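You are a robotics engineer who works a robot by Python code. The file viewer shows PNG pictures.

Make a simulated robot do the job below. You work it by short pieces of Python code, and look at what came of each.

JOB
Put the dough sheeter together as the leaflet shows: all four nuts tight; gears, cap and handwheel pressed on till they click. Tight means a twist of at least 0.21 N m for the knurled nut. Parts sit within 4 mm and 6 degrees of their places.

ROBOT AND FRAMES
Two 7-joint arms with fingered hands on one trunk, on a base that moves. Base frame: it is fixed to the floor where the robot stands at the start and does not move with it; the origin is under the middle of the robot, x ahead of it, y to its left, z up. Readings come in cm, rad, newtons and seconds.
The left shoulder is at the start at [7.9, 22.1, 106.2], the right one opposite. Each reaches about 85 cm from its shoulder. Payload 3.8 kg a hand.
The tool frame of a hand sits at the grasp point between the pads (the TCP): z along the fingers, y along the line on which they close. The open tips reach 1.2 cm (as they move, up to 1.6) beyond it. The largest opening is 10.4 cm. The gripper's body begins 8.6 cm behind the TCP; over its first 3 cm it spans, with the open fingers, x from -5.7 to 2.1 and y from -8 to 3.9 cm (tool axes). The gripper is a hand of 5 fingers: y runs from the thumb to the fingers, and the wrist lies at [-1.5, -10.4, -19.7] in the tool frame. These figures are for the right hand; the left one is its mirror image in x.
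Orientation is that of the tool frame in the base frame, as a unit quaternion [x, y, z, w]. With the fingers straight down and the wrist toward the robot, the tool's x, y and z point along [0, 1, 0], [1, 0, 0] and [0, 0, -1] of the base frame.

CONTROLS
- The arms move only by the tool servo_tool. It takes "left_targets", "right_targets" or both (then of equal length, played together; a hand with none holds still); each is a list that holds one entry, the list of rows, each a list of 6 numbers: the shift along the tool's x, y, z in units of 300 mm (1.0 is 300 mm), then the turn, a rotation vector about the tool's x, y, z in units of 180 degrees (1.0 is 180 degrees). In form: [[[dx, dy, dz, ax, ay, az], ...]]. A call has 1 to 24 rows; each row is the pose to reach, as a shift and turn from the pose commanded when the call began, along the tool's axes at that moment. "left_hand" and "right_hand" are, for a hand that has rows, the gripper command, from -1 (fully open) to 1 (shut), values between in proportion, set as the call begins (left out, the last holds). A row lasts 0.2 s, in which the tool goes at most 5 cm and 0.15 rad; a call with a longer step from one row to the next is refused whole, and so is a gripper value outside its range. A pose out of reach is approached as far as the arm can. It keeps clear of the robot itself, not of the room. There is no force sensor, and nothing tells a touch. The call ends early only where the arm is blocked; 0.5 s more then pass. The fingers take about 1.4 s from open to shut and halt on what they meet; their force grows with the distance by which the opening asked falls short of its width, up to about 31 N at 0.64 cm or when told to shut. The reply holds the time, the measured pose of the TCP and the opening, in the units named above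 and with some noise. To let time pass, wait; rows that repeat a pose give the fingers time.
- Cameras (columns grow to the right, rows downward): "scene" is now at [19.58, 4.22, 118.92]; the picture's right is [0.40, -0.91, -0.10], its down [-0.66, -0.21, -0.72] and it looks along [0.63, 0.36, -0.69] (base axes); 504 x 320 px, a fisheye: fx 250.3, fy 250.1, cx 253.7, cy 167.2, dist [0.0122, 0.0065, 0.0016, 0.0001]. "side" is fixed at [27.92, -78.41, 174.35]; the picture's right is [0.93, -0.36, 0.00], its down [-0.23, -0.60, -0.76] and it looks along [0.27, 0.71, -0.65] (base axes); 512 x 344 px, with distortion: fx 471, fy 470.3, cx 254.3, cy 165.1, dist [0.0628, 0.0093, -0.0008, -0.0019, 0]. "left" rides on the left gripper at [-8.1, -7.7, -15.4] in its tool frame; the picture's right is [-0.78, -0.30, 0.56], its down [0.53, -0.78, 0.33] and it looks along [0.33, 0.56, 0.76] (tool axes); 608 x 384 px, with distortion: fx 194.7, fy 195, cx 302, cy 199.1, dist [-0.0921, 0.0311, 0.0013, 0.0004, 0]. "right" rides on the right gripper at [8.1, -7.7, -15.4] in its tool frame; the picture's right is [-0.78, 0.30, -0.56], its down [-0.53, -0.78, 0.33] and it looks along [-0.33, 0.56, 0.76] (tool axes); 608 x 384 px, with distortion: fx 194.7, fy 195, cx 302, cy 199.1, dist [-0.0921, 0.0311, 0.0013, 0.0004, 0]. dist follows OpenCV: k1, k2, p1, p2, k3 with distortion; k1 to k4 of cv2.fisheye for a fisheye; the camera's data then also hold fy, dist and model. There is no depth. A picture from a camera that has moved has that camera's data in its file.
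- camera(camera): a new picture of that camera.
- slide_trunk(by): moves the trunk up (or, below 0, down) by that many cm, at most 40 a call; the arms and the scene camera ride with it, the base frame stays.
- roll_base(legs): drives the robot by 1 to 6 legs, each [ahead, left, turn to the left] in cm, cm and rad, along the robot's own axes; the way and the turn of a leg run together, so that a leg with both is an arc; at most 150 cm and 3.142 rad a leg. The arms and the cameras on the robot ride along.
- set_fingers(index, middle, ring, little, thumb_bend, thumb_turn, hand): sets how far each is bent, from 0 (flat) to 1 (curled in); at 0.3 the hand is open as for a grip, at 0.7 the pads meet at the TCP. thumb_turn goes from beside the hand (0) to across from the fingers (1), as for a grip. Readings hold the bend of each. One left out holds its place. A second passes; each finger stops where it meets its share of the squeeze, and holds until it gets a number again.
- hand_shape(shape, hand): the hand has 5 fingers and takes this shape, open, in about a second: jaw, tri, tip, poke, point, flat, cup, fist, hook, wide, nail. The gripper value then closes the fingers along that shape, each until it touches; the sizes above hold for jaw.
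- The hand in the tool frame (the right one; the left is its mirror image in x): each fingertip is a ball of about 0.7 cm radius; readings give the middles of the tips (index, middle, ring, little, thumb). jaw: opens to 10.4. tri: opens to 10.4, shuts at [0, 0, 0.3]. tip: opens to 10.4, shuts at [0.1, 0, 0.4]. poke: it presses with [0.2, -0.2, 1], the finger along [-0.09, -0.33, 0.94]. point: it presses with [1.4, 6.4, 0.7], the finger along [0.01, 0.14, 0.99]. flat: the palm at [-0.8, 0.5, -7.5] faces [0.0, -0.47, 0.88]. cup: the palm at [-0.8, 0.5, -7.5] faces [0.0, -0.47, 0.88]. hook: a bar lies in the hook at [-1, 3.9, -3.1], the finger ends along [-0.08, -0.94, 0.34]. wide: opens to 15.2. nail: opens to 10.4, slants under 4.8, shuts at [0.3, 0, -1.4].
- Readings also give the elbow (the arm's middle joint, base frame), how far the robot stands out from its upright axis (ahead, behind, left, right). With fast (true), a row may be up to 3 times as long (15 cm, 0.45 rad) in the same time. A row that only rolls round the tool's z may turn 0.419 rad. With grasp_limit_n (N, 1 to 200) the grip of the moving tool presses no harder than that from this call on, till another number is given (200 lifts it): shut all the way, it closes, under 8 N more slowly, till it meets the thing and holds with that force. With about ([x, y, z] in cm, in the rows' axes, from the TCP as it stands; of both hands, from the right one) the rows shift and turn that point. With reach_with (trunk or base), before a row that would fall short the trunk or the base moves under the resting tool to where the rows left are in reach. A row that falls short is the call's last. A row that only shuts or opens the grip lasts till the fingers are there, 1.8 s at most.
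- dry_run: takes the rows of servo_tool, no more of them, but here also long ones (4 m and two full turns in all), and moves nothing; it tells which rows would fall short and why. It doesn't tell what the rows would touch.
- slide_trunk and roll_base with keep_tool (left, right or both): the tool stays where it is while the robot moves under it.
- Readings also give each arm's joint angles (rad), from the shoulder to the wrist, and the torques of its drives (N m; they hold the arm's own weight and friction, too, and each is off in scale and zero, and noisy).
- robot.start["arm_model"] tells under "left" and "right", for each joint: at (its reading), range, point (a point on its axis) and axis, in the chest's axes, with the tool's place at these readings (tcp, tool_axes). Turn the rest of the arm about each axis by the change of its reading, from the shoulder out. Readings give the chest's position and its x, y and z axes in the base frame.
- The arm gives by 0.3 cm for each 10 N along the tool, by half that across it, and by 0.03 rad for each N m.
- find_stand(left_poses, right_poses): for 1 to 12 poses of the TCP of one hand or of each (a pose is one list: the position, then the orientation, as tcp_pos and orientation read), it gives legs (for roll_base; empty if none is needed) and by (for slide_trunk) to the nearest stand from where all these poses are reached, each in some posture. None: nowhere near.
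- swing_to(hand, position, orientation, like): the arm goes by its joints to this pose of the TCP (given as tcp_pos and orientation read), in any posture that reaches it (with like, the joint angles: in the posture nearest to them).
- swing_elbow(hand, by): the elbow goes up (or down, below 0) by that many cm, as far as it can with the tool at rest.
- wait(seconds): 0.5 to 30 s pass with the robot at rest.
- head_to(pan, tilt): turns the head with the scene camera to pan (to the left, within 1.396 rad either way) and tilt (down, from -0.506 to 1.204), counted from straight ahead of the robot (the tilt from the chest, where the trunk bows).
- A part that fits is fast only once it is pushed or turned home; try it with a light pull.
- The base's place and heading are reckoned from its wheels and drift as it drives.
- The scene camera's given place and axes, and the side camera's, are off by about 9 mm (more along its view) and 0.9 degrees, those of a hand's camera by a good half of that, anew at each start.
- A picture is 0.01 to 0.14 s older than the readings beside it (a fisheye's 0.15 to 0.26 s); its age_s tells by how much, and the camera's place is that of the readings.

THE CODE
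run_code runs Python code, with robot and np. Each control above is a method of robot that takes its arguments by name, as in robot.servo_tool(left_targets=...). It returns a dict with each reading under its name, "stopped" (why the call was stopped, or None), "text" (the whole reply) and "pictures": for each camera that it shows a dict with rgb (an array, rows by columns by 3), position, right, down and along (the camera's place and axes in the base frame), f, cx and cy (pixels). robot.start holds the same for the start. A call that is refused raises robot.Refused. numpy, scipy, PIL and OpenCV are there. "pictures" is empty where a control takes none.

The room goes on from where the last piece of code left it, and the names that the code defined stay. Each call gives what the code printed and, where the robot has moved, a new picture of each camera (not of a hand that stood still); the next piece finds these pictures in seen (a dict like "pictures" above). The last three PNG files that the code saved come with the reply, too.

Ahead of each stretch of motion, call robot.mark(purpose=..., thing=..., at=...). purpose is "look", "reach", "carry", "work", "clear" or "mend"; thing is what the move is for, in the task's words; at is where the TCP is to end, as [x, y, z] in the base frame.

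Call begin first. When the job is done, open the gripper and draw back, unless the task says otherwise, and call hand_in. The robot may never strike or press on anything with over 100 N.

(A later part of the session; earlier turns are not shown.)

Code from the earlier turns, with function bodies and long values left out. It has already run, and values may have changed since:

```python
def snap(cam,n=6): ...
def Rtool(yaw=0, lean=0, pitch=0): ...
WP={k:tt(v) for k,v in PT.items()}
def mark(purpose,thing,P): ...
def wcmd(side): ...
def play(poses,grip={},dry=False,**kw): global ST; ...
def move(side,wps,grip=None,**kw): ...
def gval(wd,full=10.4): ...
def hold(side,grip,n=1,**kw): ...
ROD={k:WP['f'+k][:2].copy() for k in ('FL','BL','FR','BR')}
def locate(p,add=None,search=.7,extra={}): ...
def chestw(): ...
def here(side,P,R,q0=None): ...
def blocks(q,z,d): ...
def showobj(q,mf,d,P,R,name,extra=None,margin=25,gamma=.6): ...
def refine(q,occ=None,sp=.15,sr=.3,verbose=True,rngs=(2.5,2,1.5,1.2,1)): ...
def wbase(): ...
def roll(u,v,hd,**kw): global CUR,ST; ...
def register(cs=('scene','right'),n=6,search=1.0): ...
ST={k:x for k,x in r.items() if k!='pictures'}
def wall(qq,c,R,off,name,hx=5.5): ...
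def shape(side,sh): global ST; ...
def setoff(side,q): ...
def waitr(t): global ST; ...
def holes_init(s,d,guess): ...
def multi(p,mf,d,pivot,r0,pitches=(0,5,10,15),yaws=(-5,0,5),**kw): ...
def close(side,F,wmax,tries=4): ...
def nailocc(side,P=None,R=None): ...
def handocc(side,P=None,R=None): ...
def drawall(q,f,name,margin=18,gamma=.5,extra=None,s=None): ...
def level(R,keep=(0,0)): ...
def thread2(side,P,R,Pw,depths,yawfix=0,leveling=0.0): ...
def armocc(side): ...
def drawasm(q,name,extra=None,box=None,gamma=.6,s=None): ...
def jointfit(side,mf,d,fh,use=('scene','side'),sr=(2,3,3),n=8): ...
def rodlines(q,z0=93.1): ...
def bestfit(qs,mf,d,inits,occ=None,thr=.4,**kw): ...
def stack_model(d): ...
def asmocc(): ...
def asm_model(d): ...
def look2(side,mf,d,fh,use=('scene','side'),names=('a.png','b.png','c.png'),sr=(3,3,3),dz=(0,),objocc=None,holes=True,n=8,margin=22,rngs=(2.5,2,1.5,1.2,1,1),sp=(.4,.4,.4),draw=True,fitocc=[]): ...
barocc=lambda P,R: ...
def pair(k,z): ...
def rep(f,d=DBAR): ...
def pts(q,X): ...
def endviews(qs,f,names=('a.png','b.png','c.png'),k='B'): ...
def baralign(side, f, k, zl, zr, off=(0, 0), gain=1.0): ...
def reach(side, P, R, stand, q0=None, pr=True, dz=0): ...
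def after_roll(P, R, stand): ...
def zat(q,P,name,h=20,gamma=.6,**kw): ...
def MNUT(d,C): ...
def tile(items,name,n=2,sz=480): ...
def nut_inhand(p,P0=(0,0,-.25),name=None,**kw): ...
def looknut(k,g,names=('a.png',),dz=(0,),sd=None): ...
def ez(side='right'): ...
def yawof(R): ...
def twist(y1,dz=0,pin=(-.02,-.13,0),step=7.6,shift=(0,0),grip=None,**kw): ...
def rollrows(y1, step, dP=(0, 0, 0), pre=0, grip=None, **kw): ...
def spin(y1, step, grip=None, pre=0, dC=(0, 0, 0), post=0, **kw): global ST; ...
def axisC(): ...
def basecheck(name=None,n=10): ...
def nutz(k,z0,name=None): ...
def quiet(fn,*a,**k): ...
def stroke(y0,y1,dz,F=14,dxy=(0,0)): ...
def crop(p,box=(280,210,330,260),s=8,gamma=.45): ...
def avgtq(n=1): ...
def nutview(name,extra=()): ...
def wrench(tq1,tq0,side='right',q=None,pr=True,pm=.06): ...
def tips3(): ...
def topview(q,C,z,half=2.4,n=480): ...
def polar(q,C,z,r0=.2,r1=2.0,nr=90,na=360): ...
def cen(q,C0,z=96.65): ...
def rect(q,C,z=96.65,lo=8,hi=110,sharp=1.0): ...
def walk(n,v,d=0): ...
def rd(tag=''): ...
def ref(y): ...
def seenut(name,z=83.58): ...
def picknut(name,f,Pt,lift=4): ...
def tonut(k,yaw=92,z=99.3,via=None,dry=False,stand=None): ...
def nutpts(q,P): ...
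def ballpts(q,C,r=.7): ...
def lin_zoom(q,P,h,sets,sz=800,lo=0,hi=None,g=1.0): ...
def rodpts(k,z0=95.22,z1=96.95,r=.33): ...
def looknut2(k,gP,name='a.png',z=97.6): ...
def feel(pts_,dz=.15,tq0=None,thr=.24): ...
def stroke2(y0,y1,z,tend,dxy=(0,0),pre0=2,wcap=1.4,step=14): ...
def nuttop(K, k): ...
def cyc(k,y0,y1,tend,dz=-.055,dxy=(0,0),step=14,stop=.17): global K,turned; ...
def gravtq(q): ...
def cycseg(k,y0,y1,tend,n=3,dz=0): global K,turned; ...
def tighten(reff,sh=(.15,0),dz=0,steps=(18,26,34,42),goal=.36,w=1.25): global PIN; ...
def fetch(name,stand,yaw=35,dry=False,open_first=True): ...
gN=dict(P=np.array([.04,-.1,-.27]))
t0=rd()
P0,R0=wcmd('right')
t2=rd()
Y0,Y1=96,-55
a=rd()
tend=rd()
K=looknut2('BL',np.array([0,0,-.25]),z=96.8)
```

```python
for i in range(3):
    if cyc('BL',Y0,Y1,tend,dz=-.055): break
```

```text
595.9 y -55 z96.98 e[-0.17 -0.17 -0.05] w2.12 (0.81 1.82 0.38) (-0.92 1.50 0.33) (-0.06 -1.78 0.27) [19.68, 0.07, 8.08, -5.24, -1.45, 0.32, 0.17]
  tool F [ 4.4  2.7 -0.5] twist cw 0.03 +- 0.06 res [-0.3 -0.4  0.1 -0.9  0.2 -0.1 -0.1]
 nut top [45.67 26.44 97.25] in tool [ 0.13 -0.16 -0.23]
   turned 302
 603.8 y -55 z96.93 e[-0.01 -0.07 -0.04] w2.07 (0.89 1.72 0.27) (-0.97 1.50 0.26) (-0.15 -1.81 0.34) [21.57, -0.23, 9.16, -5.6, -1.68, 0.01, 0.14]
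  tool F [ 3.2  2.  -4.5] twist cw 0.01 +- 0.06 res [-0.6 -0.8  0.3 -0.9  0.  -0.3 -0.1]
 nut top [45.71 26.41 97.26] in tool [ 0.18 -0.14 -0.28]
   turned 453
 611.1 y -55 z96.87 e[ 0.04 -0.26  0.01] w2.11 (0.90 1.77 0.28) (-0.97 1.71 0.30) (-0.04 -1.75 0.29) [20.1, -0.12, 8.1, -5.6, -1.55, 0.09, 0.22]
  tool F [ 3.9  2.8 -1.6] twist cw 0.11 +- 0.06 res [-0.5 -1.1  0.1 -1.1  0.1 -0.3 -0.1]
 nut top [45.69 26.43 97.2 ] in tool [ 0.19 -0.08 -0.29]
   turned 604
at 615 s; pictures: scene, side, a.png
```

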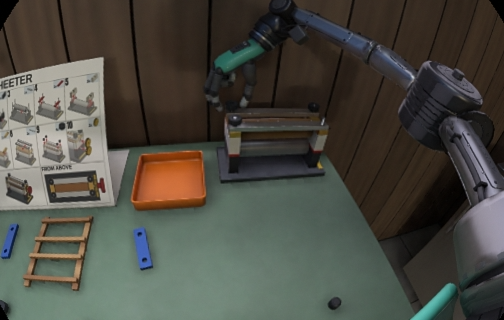

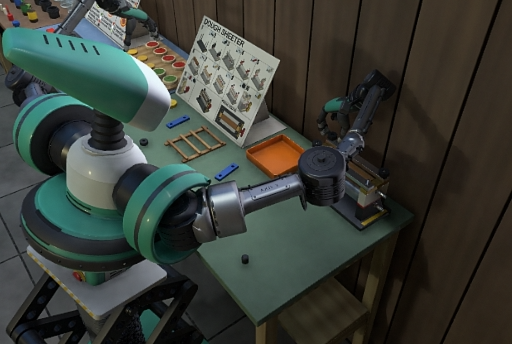

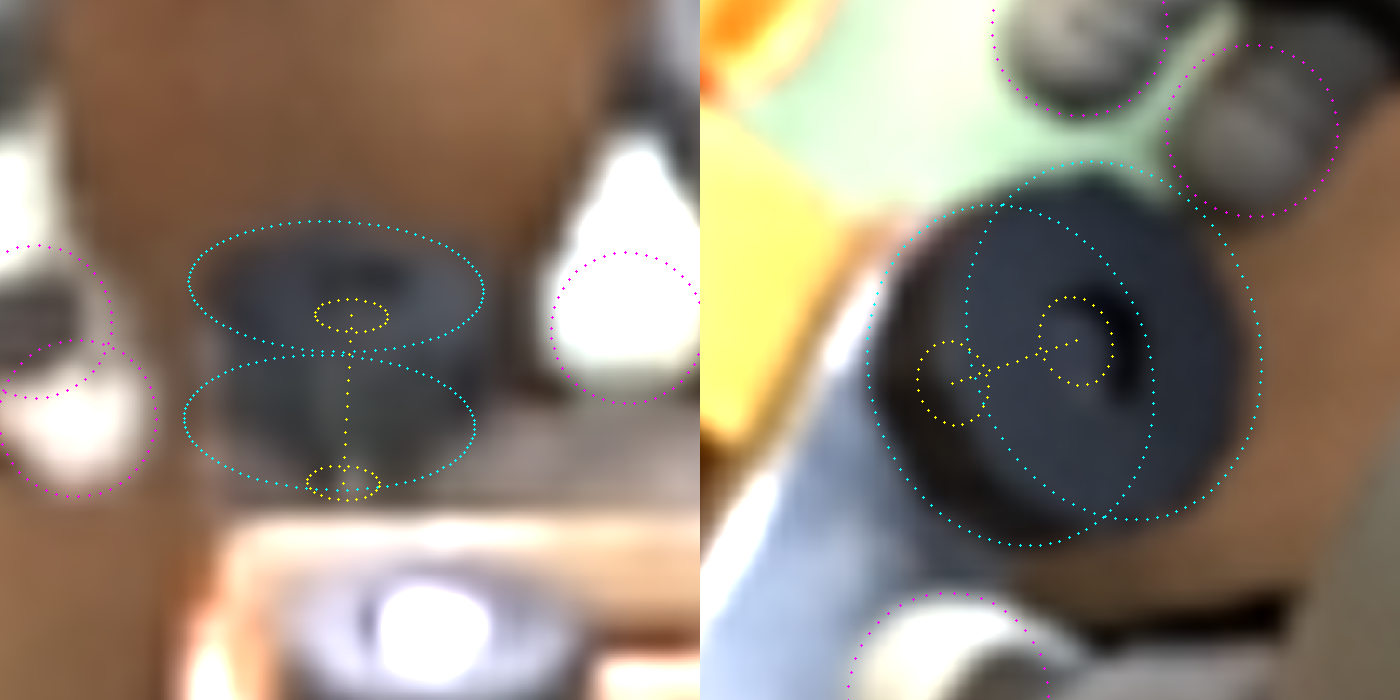

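```python
for i in range(6):
    z=wcmd('right')[0][2]
    if cyc('BL',Y0,Y1,tend,dz=max(-.058,96.47-z),dxy=(-.1,0) if i==0 else (0,0)): break
```

```text
618.6 y -55 z96.82 e[-0.12 -0.12  0.12] w2.08 (0.90 1.67 0.31) (-0.90 1.59 0.33) (-0.06 -1.81 0.27) [21.8, -0.28, 8.22, -5.76, -1.85, 0.35, 0.23]
  tool F [ 5.   2.9 -3.4] twist cw 0.04 +- 0.06 res [ 0.4 -1.  -0.9 -0.4  0.2 -0.  -0. ]
 nut top [45.67 26.45 97.14] in tool [ 0.06 -0.19 -0.32]
   turned 755
 626.0 y -55 z96.76 e[-0.23 -0.12 -0.2 ] w2.05 (0.83 1.82 0.37) (-0.89 1.56 0.32) (0.02 -1.68 0.32) [19.93, 0.23, 7.54, -5.47, -1.07, -0.65, -0.01]
  tool F [-0.2  2.3 -2. ] twist cw 0.01 +- 0.06 res [-0.5 -1.  -0.2 -2.2  0.7 -0.1 -0.2]
 nut top [45.69 26.43 97.14] in tool [ 0.1  -0.17 -0.32]
   turned 906
 633.8 y -55 z96.70 e[ 0.01 -0.03  0.06] w1.85 (0.95 1.54 0.36) (-0.88 1.44 0.38) (0.02 -1.81 0.35) [19.21, -0.01, 7.77, -4.48, -0.57, -0.84, -0.06]
  tool F [-1.8  0.5 -1.3] twist cw 0.05 +- 0.06 res [-0.5 -0.8  0.1 -1.7  0.5 -0.2 -0.2]
 nut top [45.7  26.42 97.06] in tool [ 0.1  -0.06 -0.26]
   turned 1057
 641.7 y -55 z96.64 e[ 0.07 -0.13 -0.13] w2.14 (0.74 1.72 0.29) (-0.88 1.73 0.25) (0.15 -1.78 0.27) [19.83, 0.59, 6.6, -5.51, -1.33, -0.91, 0.04]
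  tool F [-0.7  3.8 -1.6] twist cw 0.07 +- 0.06 res [-0.2 -1.6 -0.6 -1.5  0.3 -0.2 -0.1]
 nut top [45.67 26.45 96.95] in tool [ 0.13 -0.25 -0.36]
   turned 1208
 649.1 y -55 z96.58 e[-0.1  -0.17 -0.03] w2.06 (0.92 1.64 0.41) (-0.91 1.58 0.26) (0.03 -1.77 0.31) [20.03, 0.53, 6.92, -6.04, -1.54, -0.48, 0.09]
  tool F [ 1.4  4.3 -1.6] twist cw 0.04 +- 0.06 res [-0.3 -1.4 -0.5 -2.   0.6 -0.2 -0.2]
 nut top [45.69 26.43 96.9 ] in tool [ 0.11 -0.18 -0.29]
   turned 1359
 657.4 y -55 z96.53 e[-0.14 -0.1   0.03] w1.77 (0.95 1.68 0.30) (-0.86 1.48 0.51) (0.03 -1.84 0.29) [19.62, 0.68, 7.47, -4.05, -0.62, -0.94, -0.07]
  tool F [-2.4  0.8 -1.4] twist cw 0.05 +- 0.06 res [ 0.1  0.  -0.1 -0.5  0.3  0.1 -0.1]
 nut top [45.67 26.45 96.83] in tool [ 0.07 -0.08 -0.32]
   turned 1510
at 661 s; pictures: scene, side, a.png
```

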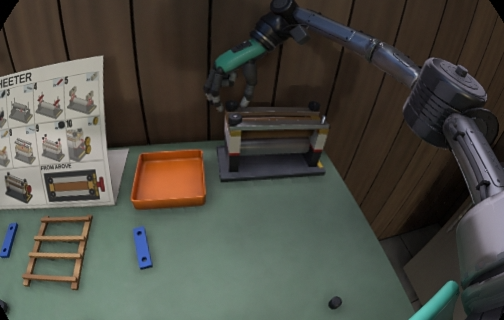

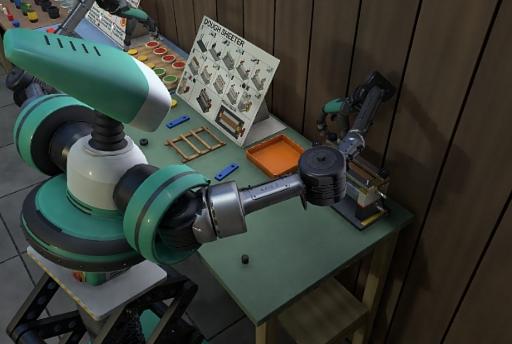

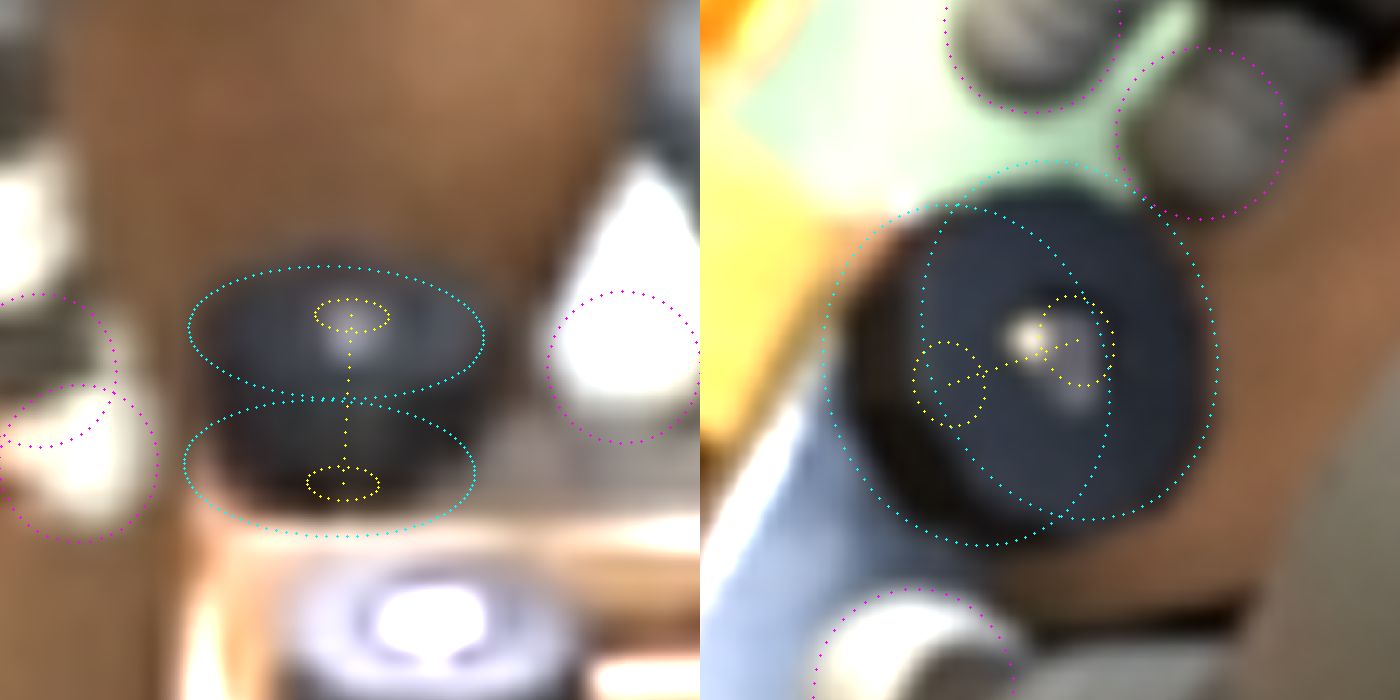

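```python
tstart=np.array(ST['right_joint torques'])
for i in range(2):
    hit=cycseg('BL',Y0,Y1,tend,dz=-.02)
    if hit: break
if hit:
    a=np.array(ST['right_joint torques']); quiet(hold,'right',gval(3.3)); tA=rd(); wrench(a,tA)
    fa=nut_inhand(snap('right',10),(0,0,-.2),'a.png')
```

```text
663.8 y  46 z96.47 e[ 0.16 -0.07 -0.12] w2.21 (0.91 1.69 0.35) (-0.86 1.82 0.31) (-0.26 -1.75 0.25) [18.89, -1.64, 10.92, -3.21, 0.03, 1.05, 0.05]
 665.2 y  -5 z96.47 e[-0.22  0.04 -0.  ] w1.95 (0.91 1.69 0.35) (-0.88 1.40 0.26) (-0.55 -1.63 0.24) [18.45, -3.17, 10.3, -4.99, -0.91, 0.99, 0.33]
RESISTS at 1610.6666666666665
 667.3 y  -5 z96.47 e[-0.03 -0.03 -0.14] w3.50 (0.72 2.28 0.44) (-0.88 2.31 0.38) (0.02 -2.51 0.22) [17.42, -1.54, 9.05, -3.67, -0.59, 0.16, 0.0]
  tool F [ 3.6  3.7 -1. ] twist cw 0.20 +- 0.06 res [-0.  -1.5 -0.2 -1.   0.4 -0.3 -0.1]
fit n [30] med 0.24 px dP [ 0.06 -0.13 -0.01] dR [ 2.   0.6 -0. ] sd [0.05 0.05 0.1 ] [2.  2.1 0. ] d 
 nut in tool [ 0.06  0.13 -0.19] [ 2.   0.6 -0. ]
at 667 s; pictures: scene, right, side, a.png
```

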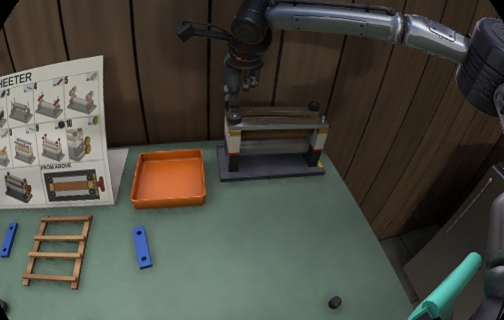

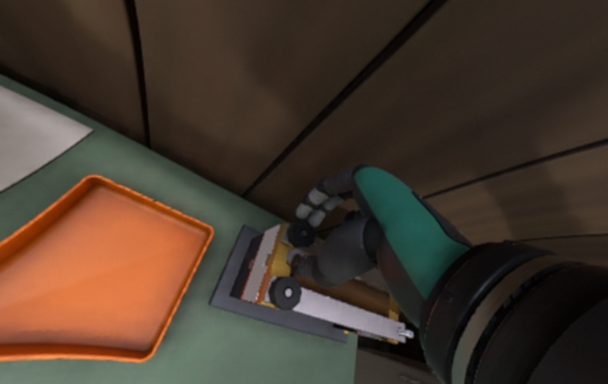

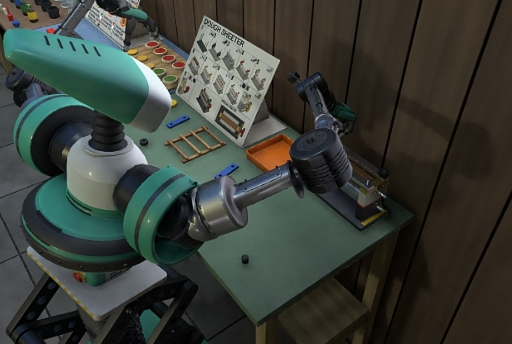

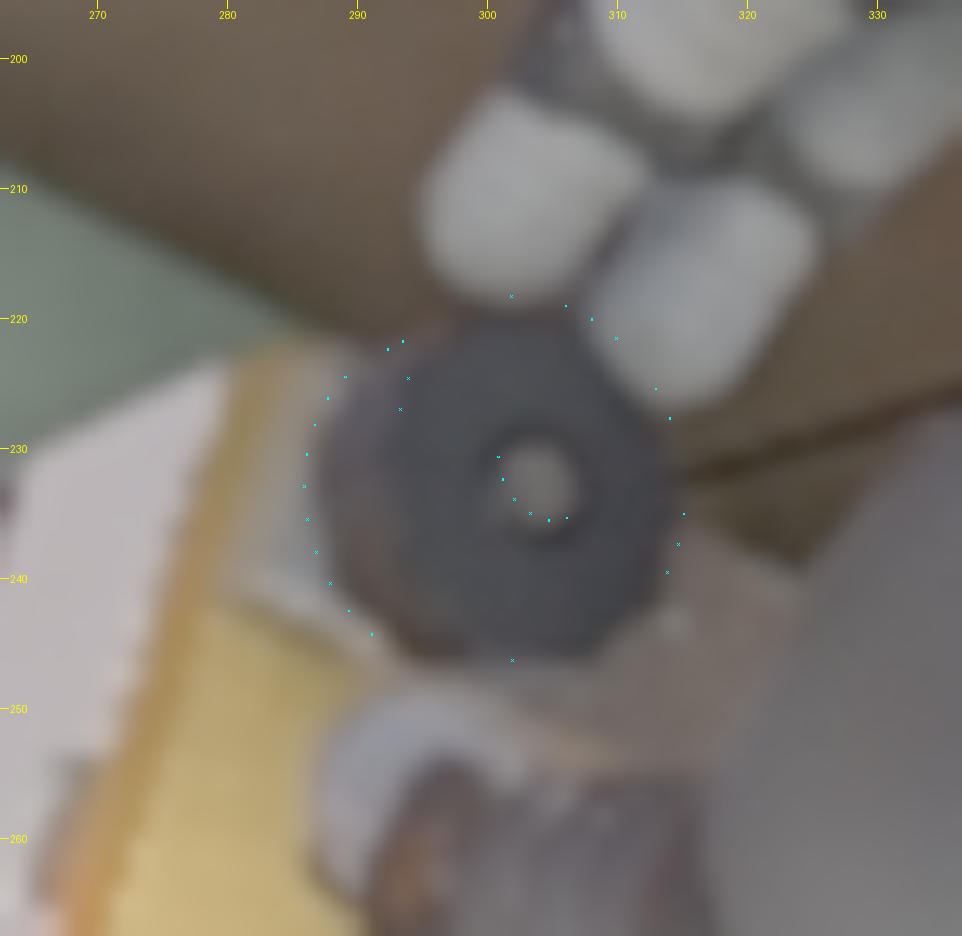

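```python
quiet(spin,42,17,dC=[0,0,-.04],pre=0); tB=rd()
fa=nut_inhand(snap('right',10),(0,0,-.2))
sh=(float(np.clip(fa['P'][0]+.2,0,.35)),float(np.clip(fa['P'][1]-.05,-.15,.15))); print(sh)
a=tighten(lambda y: tB+(tA-tB)*(42-y)/47,sh=sh,steps=(24,33,42,51),goal=.38,w=1.15)
```

```text
668.6 y  42 z96.43 e[ 0.12 -0.02 -0.22] w3.50 (0.72 2.28 0.44) (-0.88 2.31 0.38) (0.02 -2.51 0.22) [16.91, -2.29, 9.75, -2.62, 0.04, 0.83, -0.01]
fit n [39] med 0.20 px dP [0.07 0.06 0.01] dR [-1.7 -0.2 -0. ] sd [0.05 0.06 0.1 ] [1.7 1.8 0. ] d 
 nut in tool [ 0.07 -0.06 -0.21] [-1.7 -0.2 -0. ]
(0.26650389105943045, -0.10675442931359247)
 669.5 y  42 z96.43 e[ 0.12 -0.01 -0.1 ] w2.05 (0.91 1.42 0.32) (-0.89 1.72 0.43) (0.10 -1.67 0.15) [16.99, -1.74, 9.75, -2.49, 0.05, 0.65, 0.01]
  tool F [ 0.  -1.3 -0.4] twist cw 0.04 +- 0.06 res [-0.1  0.4  0.1  0.3 -0.1  0.1  0. ]
 670.8 y  18 z96.43 e[ 0.18 -0.09 -0.08] w1.74 (0.88 1.20 0.32) (-1.14 1.77 0.45) (-0.40 -1.65 0.21) [18.77, -0.6, 9.46, -5.78, -1.27, 0.51, 0.05]
  tool F [-3.7  3.4 -2. ] twist cw 0.16 +- 0.06 res [ 0.2 -0.3 -0.2 -0.2  0.1 -0.1 -0. ]
 671.7 y   9 z96.43 e[ 0.12 -0.14 -0.08] w1.72 (0.99 1.27 0.30) (-1.08 1.70 0.42) (-0.40 -1.65 0.21) [18.21, -0.93, 8.74, -5.5, -1.21, -0.29, 0.09]
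  tool F [-3.9  1.5 -1.5] twist cw 0.26 +- 0.06 res [-0.  -1.6  0.1 -0.3 -0.3 -0.5  0. ]
 672.8 y  -0 z96.43 e[ 0.09 -0.16 -0.09] w1.70 (0.99 1.27 0.30) (-0.95 1.79 0.38) (-0.36 -1.63 0.20) [18.11, -0.72, 8.51, -5.22, -0.75, -0.91, 0.04]
  tool F [-4.6 -1.7 -2.2] twist cw 0.27 +- 0.06 res [-0.3 -1.5  0.2 -1.3  0.5 -0.4 -0.1]
 673.8 y  -9 z96.43 e[ 0.3   0.34 -0.12] w1.37 (0.92 0.83 0.17) (-1.13 1.16 0.32) (1.43 0.35 -0.53) [17.25, -0.08, 7.48, -2.88, 0.25, -2.38, -0.42]
  tool F [ -9.8 -10.   -2.9] twist cw 0.04 +- 0.06 res [-0.5 -1.2  0.4 -1.1  0.3 -0.4 -0.1]
at 674 s; pictures: scene, right, side
```

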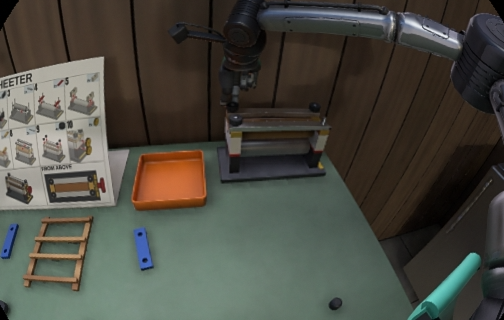

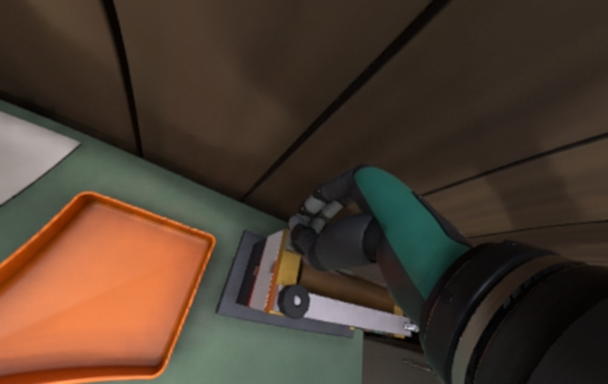

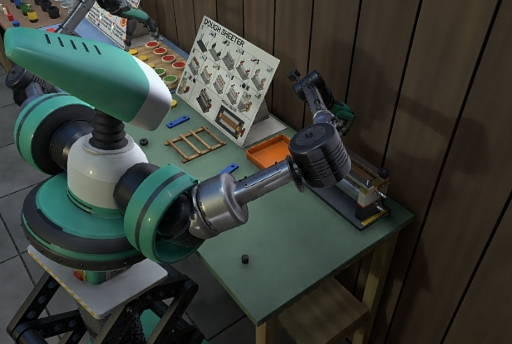

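```python
mark('work','back-left knurled nut',np.r_[ROD['BL'],96.3])
quiet(hold,'right',gval(3.6),2); tA2=rd()
if ST['right_fingertips'][4][1]>-2.3 or ST['right_fingertips'][4][1]<-3.2: waitr(.5); tA2=rd()
PIN=np.array([-.2,0,0])
quiet(spin,42,17,dC=[0,0,-.15],pre=0); tB2=rd(); tB=(tB+tB2)/2
fa=nut_inhand(snap('right',10),(-.15,0,-.35),'a.png')
```

```text
675.2 y  -9 z96.43 e[ 0.09 -0.21 -0.12] w3.64 (0.96 2.38 0.38) (-0.83 2.52 0.46) (-0.11 -2.56 0.32) [16.59, -1.46, 9.03, -3.91, -0.53, 0.23, -0.09]
 676.6 y  42 z96.28 e[ 0.12  0.   -0.1 ] w3.62 (0.83 2.37 0.47) (-0.83 2.52 0.46) (0.02 -2.58 0.33) [17.27, -1.78, 10.02, -2.73, 0.14, 0.7, 0.0]
fit n [38] med 0.18 px dP [-0.03 -0.04  0.04] dR [-0.2  0.7 -0. ] sd [0.05 0.05 0.1 ] [1.6 1.6 0. ] d 
 nut in tool [-0.18  0.04 -0.39] [-0.2  0.7 -0. ]
at 677 s; pictures: scene, right, side, a.png
```

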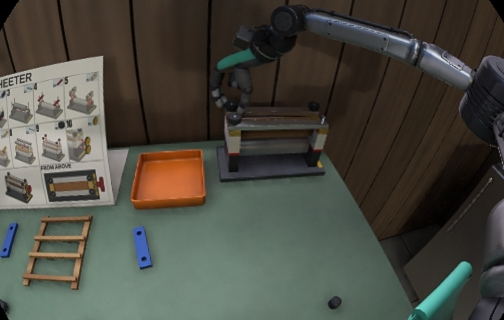

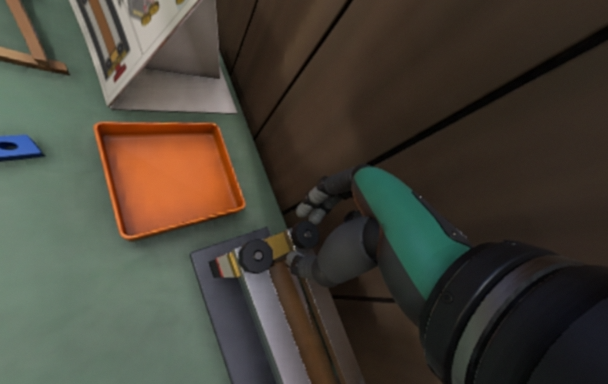

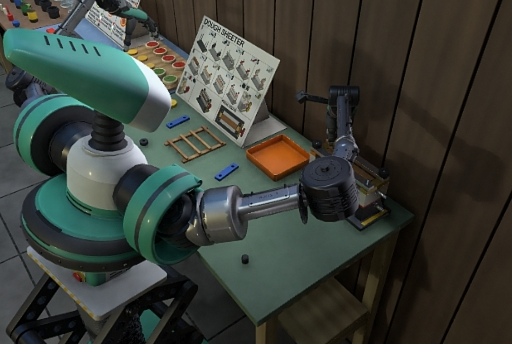

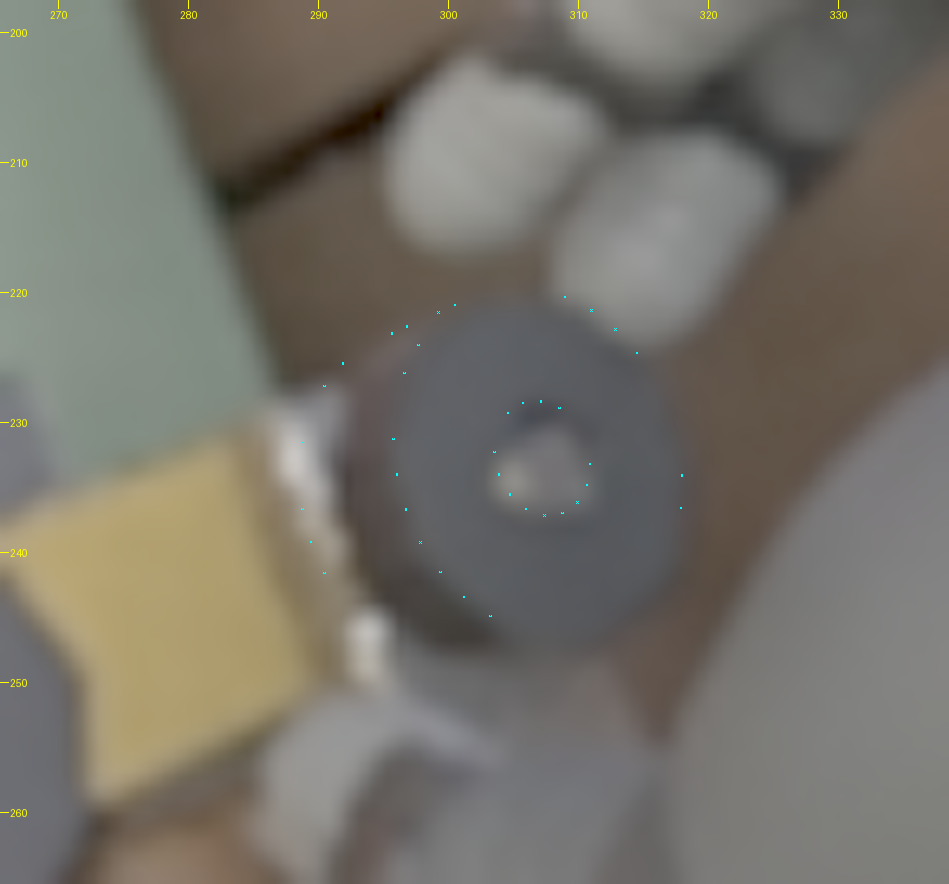

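```python
tA=(tA+tA2)/2
a=tighten(lambda y: tB+(tA-tB)*(42-y)/49,sh=(0,0),steps=(22,30,38),goal=.35,w=1.2)
```

```text
677.9 y  42 z96.28 e[-0.    0.01 -0.09] w1.90 (0.80 1.58 0.28) (-0.85 1.68 0.38) (-0.09 -1.73 0.21) [18.09, -2.63, 11.04, -3.23, 0.08, 1.05, -0.04]
  tool F [-0.2  0.7 -2. ] twist cw -0.07 +- 0.06 res [-0.3 -0.8  0.3 -0.7  0.1 -0.3 -0. ]
 679.2 y  20 z96.28 e[ 0.4  -0.02 -0.01] w1.76 (0.88 1.27 0.23) (-1.09 1.84 0.44) (0.07 -1.42 0.14) [18.12, -0.27, 9.37, -6.49, -1.48, 0.01, -0.08]
  tool F [-6.   2.4 -1.9] twist cw 0.15 +- 0.06 res [-0.6 -1.5  0.8 -0.6 -0.2 -0.7 -0. ]
 680.0 y  12 z96.28 e[ 0.37 -0.23 -0.02] w1.66 (0.88 1.27 0.23) (-1.09 1.84 0.44) (-0.11 -1.51 0.20) [17.85, 0.96, 7.21, -6.8, -1.7, -0.92, -0.07]
  tool F [-8.3  1.8 -0.8] twist cw 0.29 +- 0.06 res [ 0.3 -1.4 -0.3 -0.2 -0.2 -0.4  0. ]
 680.8 y   4 z96.28 e[ 0.58 -0.14 -0.13] w1.67 (0.82 1.12 0.33) (-0.93 1.88 0.47) (-0.30 -1.63 0.21) [17.59, 1.4, 6.79, -7.89, -1.91, -1.61, -0.18]
  tool F [-10.3   2.5  -1.5] twist cw 0.24 +- 0.06 res [-0.6 -1.9  0.6 -1.4  0.4 -0.7 -0.1]
at 681 s; pictures: scene, right, side
```

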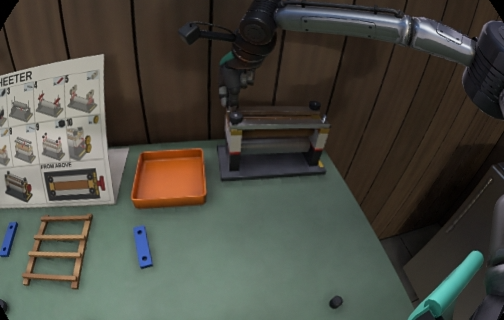

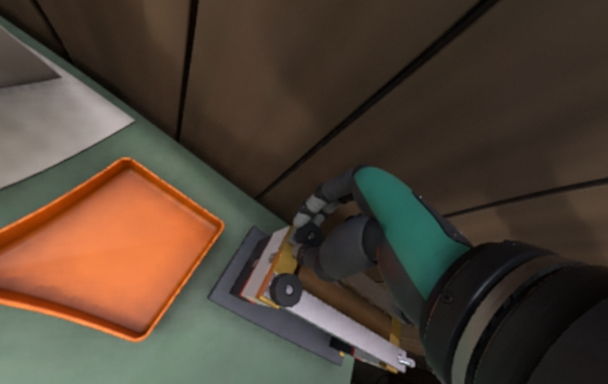

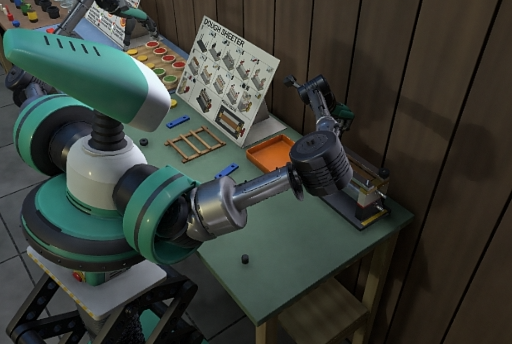

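```python
PIN=np.array([-.3,0,0])
quiet(spin,-4,9); b=rd(); wrench(b,tA)
```

```text
681.7 y  -4 z96.28 e[ 0.5  -0.24 -0.23] w1.63 (0.90 1.06 0.27) (-0.86 2.00 0.44) (-0.46 -1.55 0.20) [17.6, 2.44, 6.45, -7.14, -1.97, -1.8, -0.02]
  tool F [-9.5  3.1 -1.5] twist cw 0.39 +- 0.06 res [-0.4 -0.2  0.5  0.3 -0.5 -0.3  0.1]
at 682 s; pictures: scene, right, side
```

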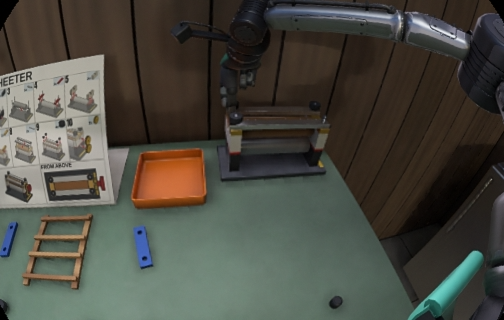

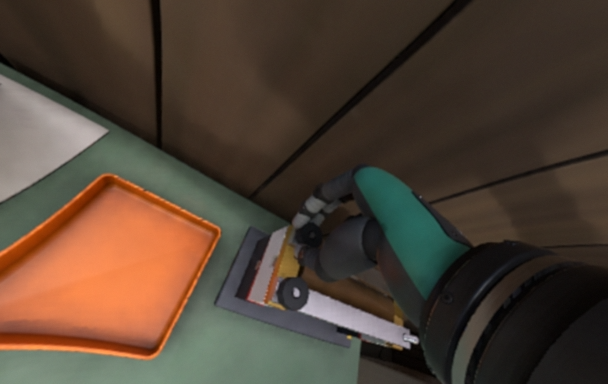

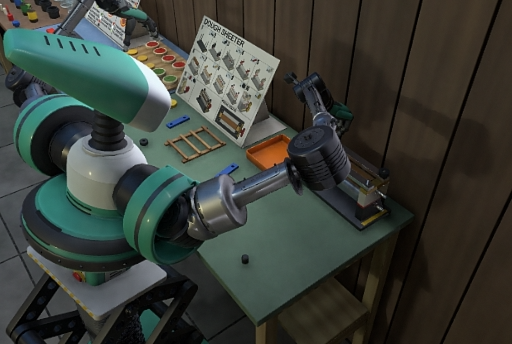

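```python
quiet(spin,-10,9); b2=rd(); wrench(b2,tA)
quiet(hold,'right',gval(3.8)); c=rd(); wrench(b2,c); wrench(b,c)
```

```text
682.6 y -10 z96.28 e[ 0.69  0.2  -0.08] w1.50 (0.80 0.74 0.04) (-0.84 1.50 0.23) (0.98 0.32 -0.47) [17.02, 1.62, 5.37, -3.9, -0.22, -3.48, -0.5]
  tool F [-15.1  -8.8  -2.9] twist cw 0.21 +- 0.06 res [ 0.1 -1.8 -0.3 -0.4 -0.2 -0.5 -0. ]
 683.9 y -10 z96.28 e[ 0.08 -0.28 -0.13] w3.92 (0.92 2.57 0.36) (-0.90 2.63 0.33) (-0.07 -2.86 0.32) [16.73, -1.44, 8.8, -3.68, -0.61, 0.23, -0.06]
  tool F [-15.3  -9.1  -3.4] twist cw 0.23 +- 0.06 res [ 0.  -1.9 -0.2 -0.7  0.  -0.5 -0. ]
  tool F [-9.2  3.8 -2.2] twist cw 0.38 +- 0.06 res [-0.5 -0.4  0.5 -0.2 -0.1 -0.3 -0. ]
at 684 s; pictures: scene, right, side
```

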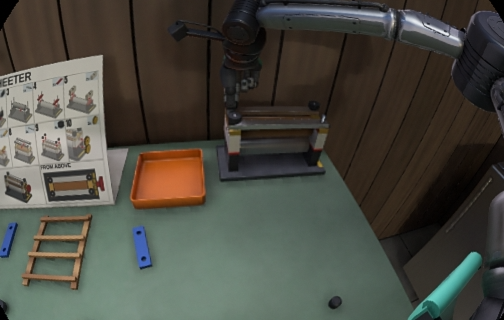

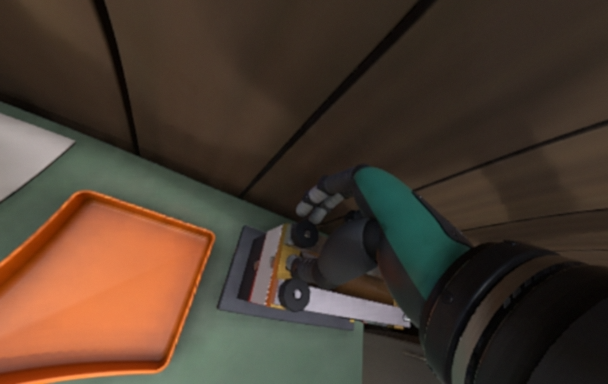

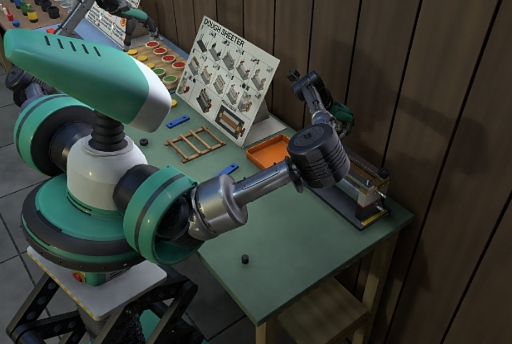

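```python
def fetch(name,stand,yaw=35,z=88.2):
    PN=WP[name].copy(); Rp=Rtool(yaw); Ph=np.r_[PN[:2],z]
    reach('right',Ph-[0,0,4],Rp,stand); Pa,Ra=after_roll(Ph,Rp,stand); print(Pa.round(1))
    P0,R0=wcmd('right'); y0=yawof(R0); y1=yawof(Ra)
    mid=np.r_[(P0[:2]*.45+Pa[:2]*.55)-[3,0],98.5]
    wp=[(P0+[0,0,3.6],R0,.6),(mid,Rtool(.45*y0+.55*y1)),(Pa,Ra)]
    mark('reach','next knurled nut',np.r_[PN[:2],83.3])
    move('right',wp,grip=gval(4.0)); roll(*stand); return seenut(name)
stN1=(-36.5,59.5,12.3)
f,Pt=fetch('N1',stN1)
```

```text
(-36.5, 59.5, 12.3) [ 9.  72.9 84.2] err 0.0 0.0 d 37 [ 1.72  0.55 -1.61  2.08  0.87 -1.28  1.24] elbow [  4.  33. 105.]
[24.6 46.9 88.2]
right t 687.1 P [24.43 46.95 88.03] err [-0.12  0.04 -0.17] [-0.1 -0.2  0. ] w 3.97 q [ 2.32  0.44 -2.04  2.1   1.18 -0.95  1.45]
roll [-9.74 28.31  0.01] None -> [-36.1  59.4] 12.6
stand shift [ 0.133 -0.344 -0.001] {'scene': 2, 'right': 2}
 pnp scene 2 med 0.07 max 0.1 [0.   0.01 0.02] [ 0.1 -1.1  0.8]
 pnp right 2 med 0.01 max 0.0 [-0.   -0.01 -0.03] [ 1.2  1.4 -0.7]
 off [-0.01 -0.    0.03] [ 0.02 -0.07  0.22]
fit n [70] med 0.27 px dP [ 0.04 -0.    0.  ] dR [ 0. -0. -0.] sd [0.02 0.01 0.02] [0. 0. 0.] d 
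nut [ 9.04 72.89 83.58] tool [ 8.9  72.57 88.22]
at 690 s; pictures: scene, right, left, side, a.png
```

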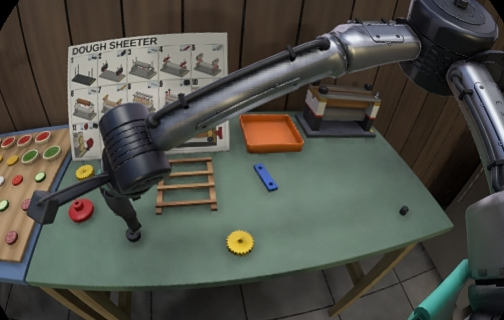

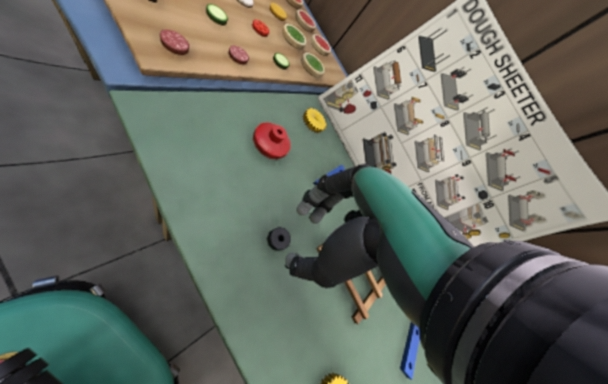

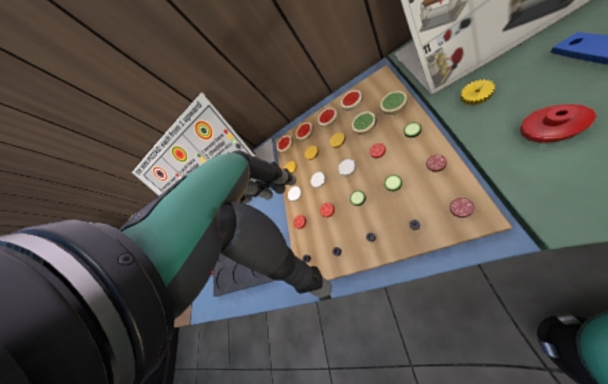

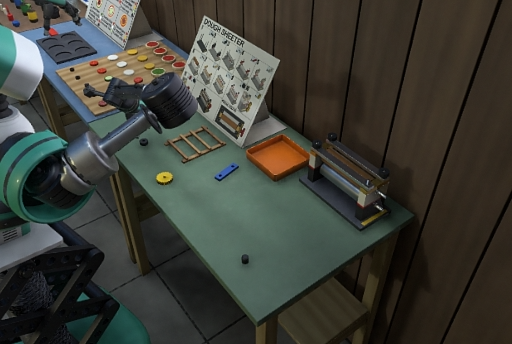

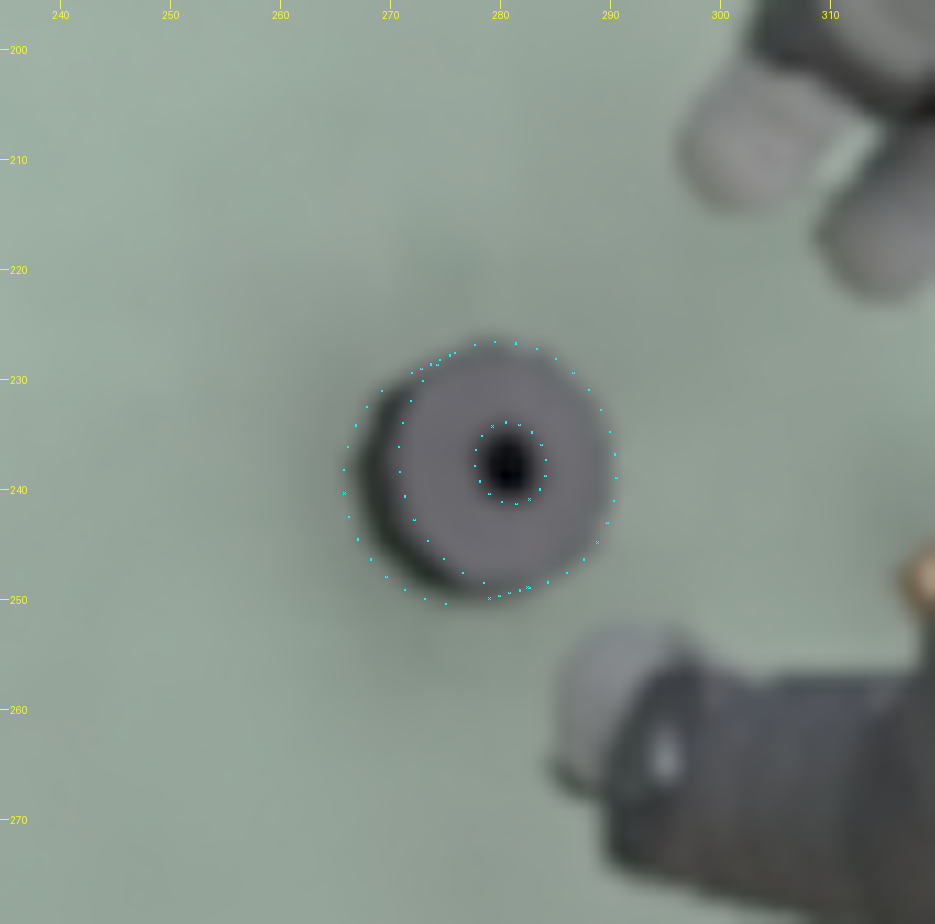

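```python
SH1={c:snap(c,16) for c in ('right','scene','left','side')}; qH1={c:quiet(locate,SH1[c]) for c in SH1}
NEXT='FR'; gN=picknut('N1',f,Pt,lift=4.5)
SH2={c:snap(c,16) for c in ('right','scene')}; qH2={c:quiet(locate,SH2[c]) for c in SH2}
```

```text
right t 691.5 P [ 9.07 73.03 83.26] err [-0.06  0.08 -0.04] [-0. -0. -0.] w 3.97 q [ 2.22  0.39 -2.1   2.06  1.02 -0.92  1.54]
right t 692.8 P [ 9.08 73.03 83.27] err [-0.05  0.08 -0.03] [ 0. -0. -0.] w 1.92 q [ 2.22  0.39 -2.1   2.06  1.02 -0.92  1.54]
[[0.92, 1.38, 0.38], [-0.9, 1.6, 0.45], [-2.53, -0.77, -5.71], [-3.5, -0.76, -6.22], [-0.05, -1.91, 0.28]]
right t 693.9 P [ 9.04 72.9  87.87] err [-0.09 -0.05  0.07] [-0. -0. -0.] w 1.81 q [ 2.32  0.43 -2.04  2.08  1.18 -0.95  1.45]
[[0.92, 1.38, 0.38], [-0.92, 1.62, 0.29], [-0.05, -1.91, 0.28]]
fit n [39] med 0.28 px dP [-0.21 -0.02  0.  ] dR [-0.6  1.5  0. ] sd [0.05 0.06 0.1 ] [1.7 1.3 0. ] d 
 nut in tool [-0.21 -0.11 -0.22] [-0.6  1.5  0. ]
at 694 s; pictures: scene, right, side, a.png
```

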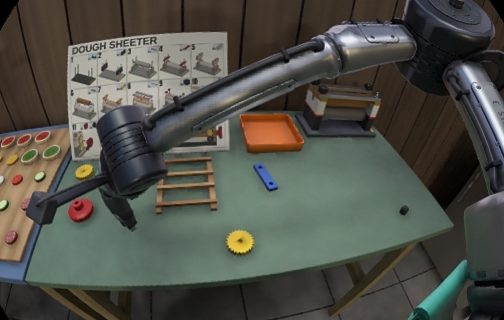

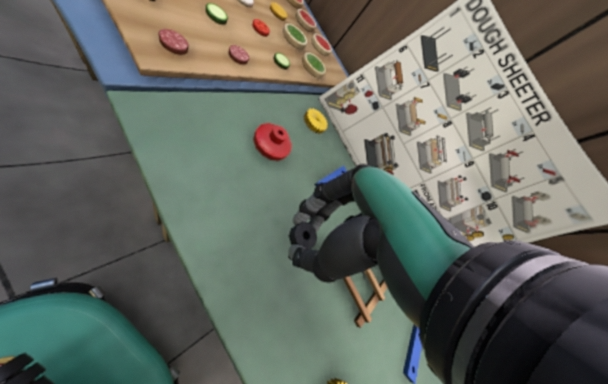

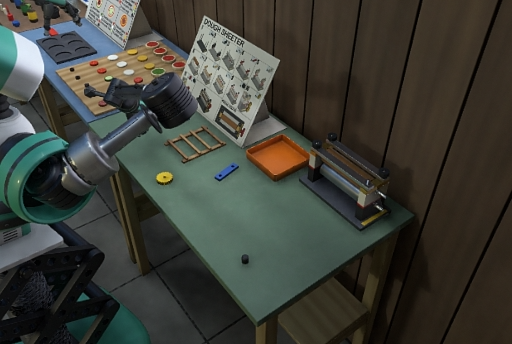

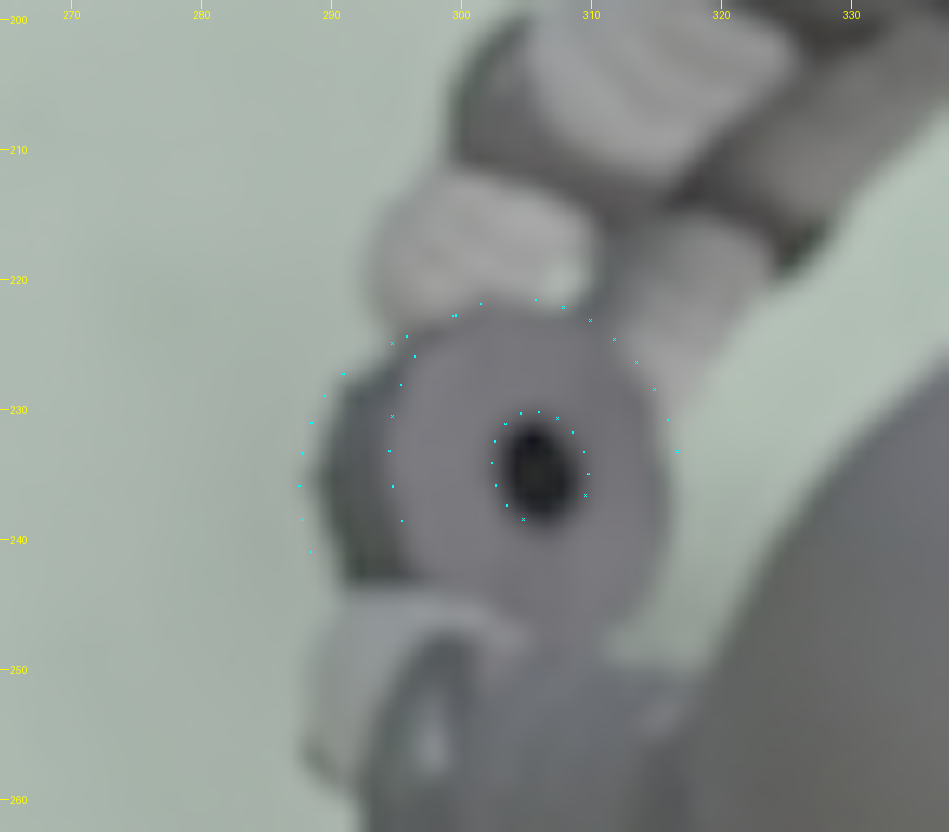

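```python
tonut('FR',yaw=108,z=99.0)
gN=dict(P=np.array([-.17,-.14,-.3]))
fh=nut_inhand(snap('right',10),gN['P']); K=looknut2('FR',fh['P']); t0=rd()
```

```text
(-20.5, 33.6, 11.7) [40.2  7.4 96. ] err 0.0 0.0 d 56 [ 1.83  1.04 -1.35  1.06  2.13 -1.81 -1.51] elbow [ 13.  -6. 109.]
right t 697.4 P [25.27 33.53 98.86] err [ 0.12 -0.28 -0.14] [-0.   0.1  0.3] w 1.81 q [ 2.18  1.   -1.88  1.01  2.38 -1.75 -1.59]
roll [  9.75 -28.18  -0.02] None -> [-20.7  33.8] 11.4
stand shift [0.022 0.356 0.002] {'scene': 2, 'right': 2}
 pnp scene 3 med 0.07 max 0.1 [-0.02  0.    0.01] [ 0.9 -0.4 -1.4]
 pnp right 2 med 0.02 max 0.0 [0.01 0.   0.01] [ 0.7  0.1 -0.5]
 off [0.03 0.22 0.09] [ 0.08 -0.19 -0.01]
fit n [20] med 0.24 px dP [-0.02 -0.09  0.  ] dR [ 1.3  3.2 -0. ] sd [0.06 0.07 0.11] [2.4 1.8 0. ] d 
 nut in tool [-0.19 -0.05 -0.3 ] [ 1.3  3.2 -0. ]
 true-cmd [-0.03 -0.09  0.08] [ 0.13 -0.65  0.15] nut off [ 0.18 -0.14 99.21]
 699.8 y 108 z98.82 e[0. 0. 0.] w1.86 (0.87 1.33 0.44) (-0.88 1.57 0.40) (0.01 -1.79 0.13) [16.5, -3.28, 8.41, -1.85, 0.99, -0.16, -0.05]
at 700 s; pictures: scene, right, left, side, a.png
```

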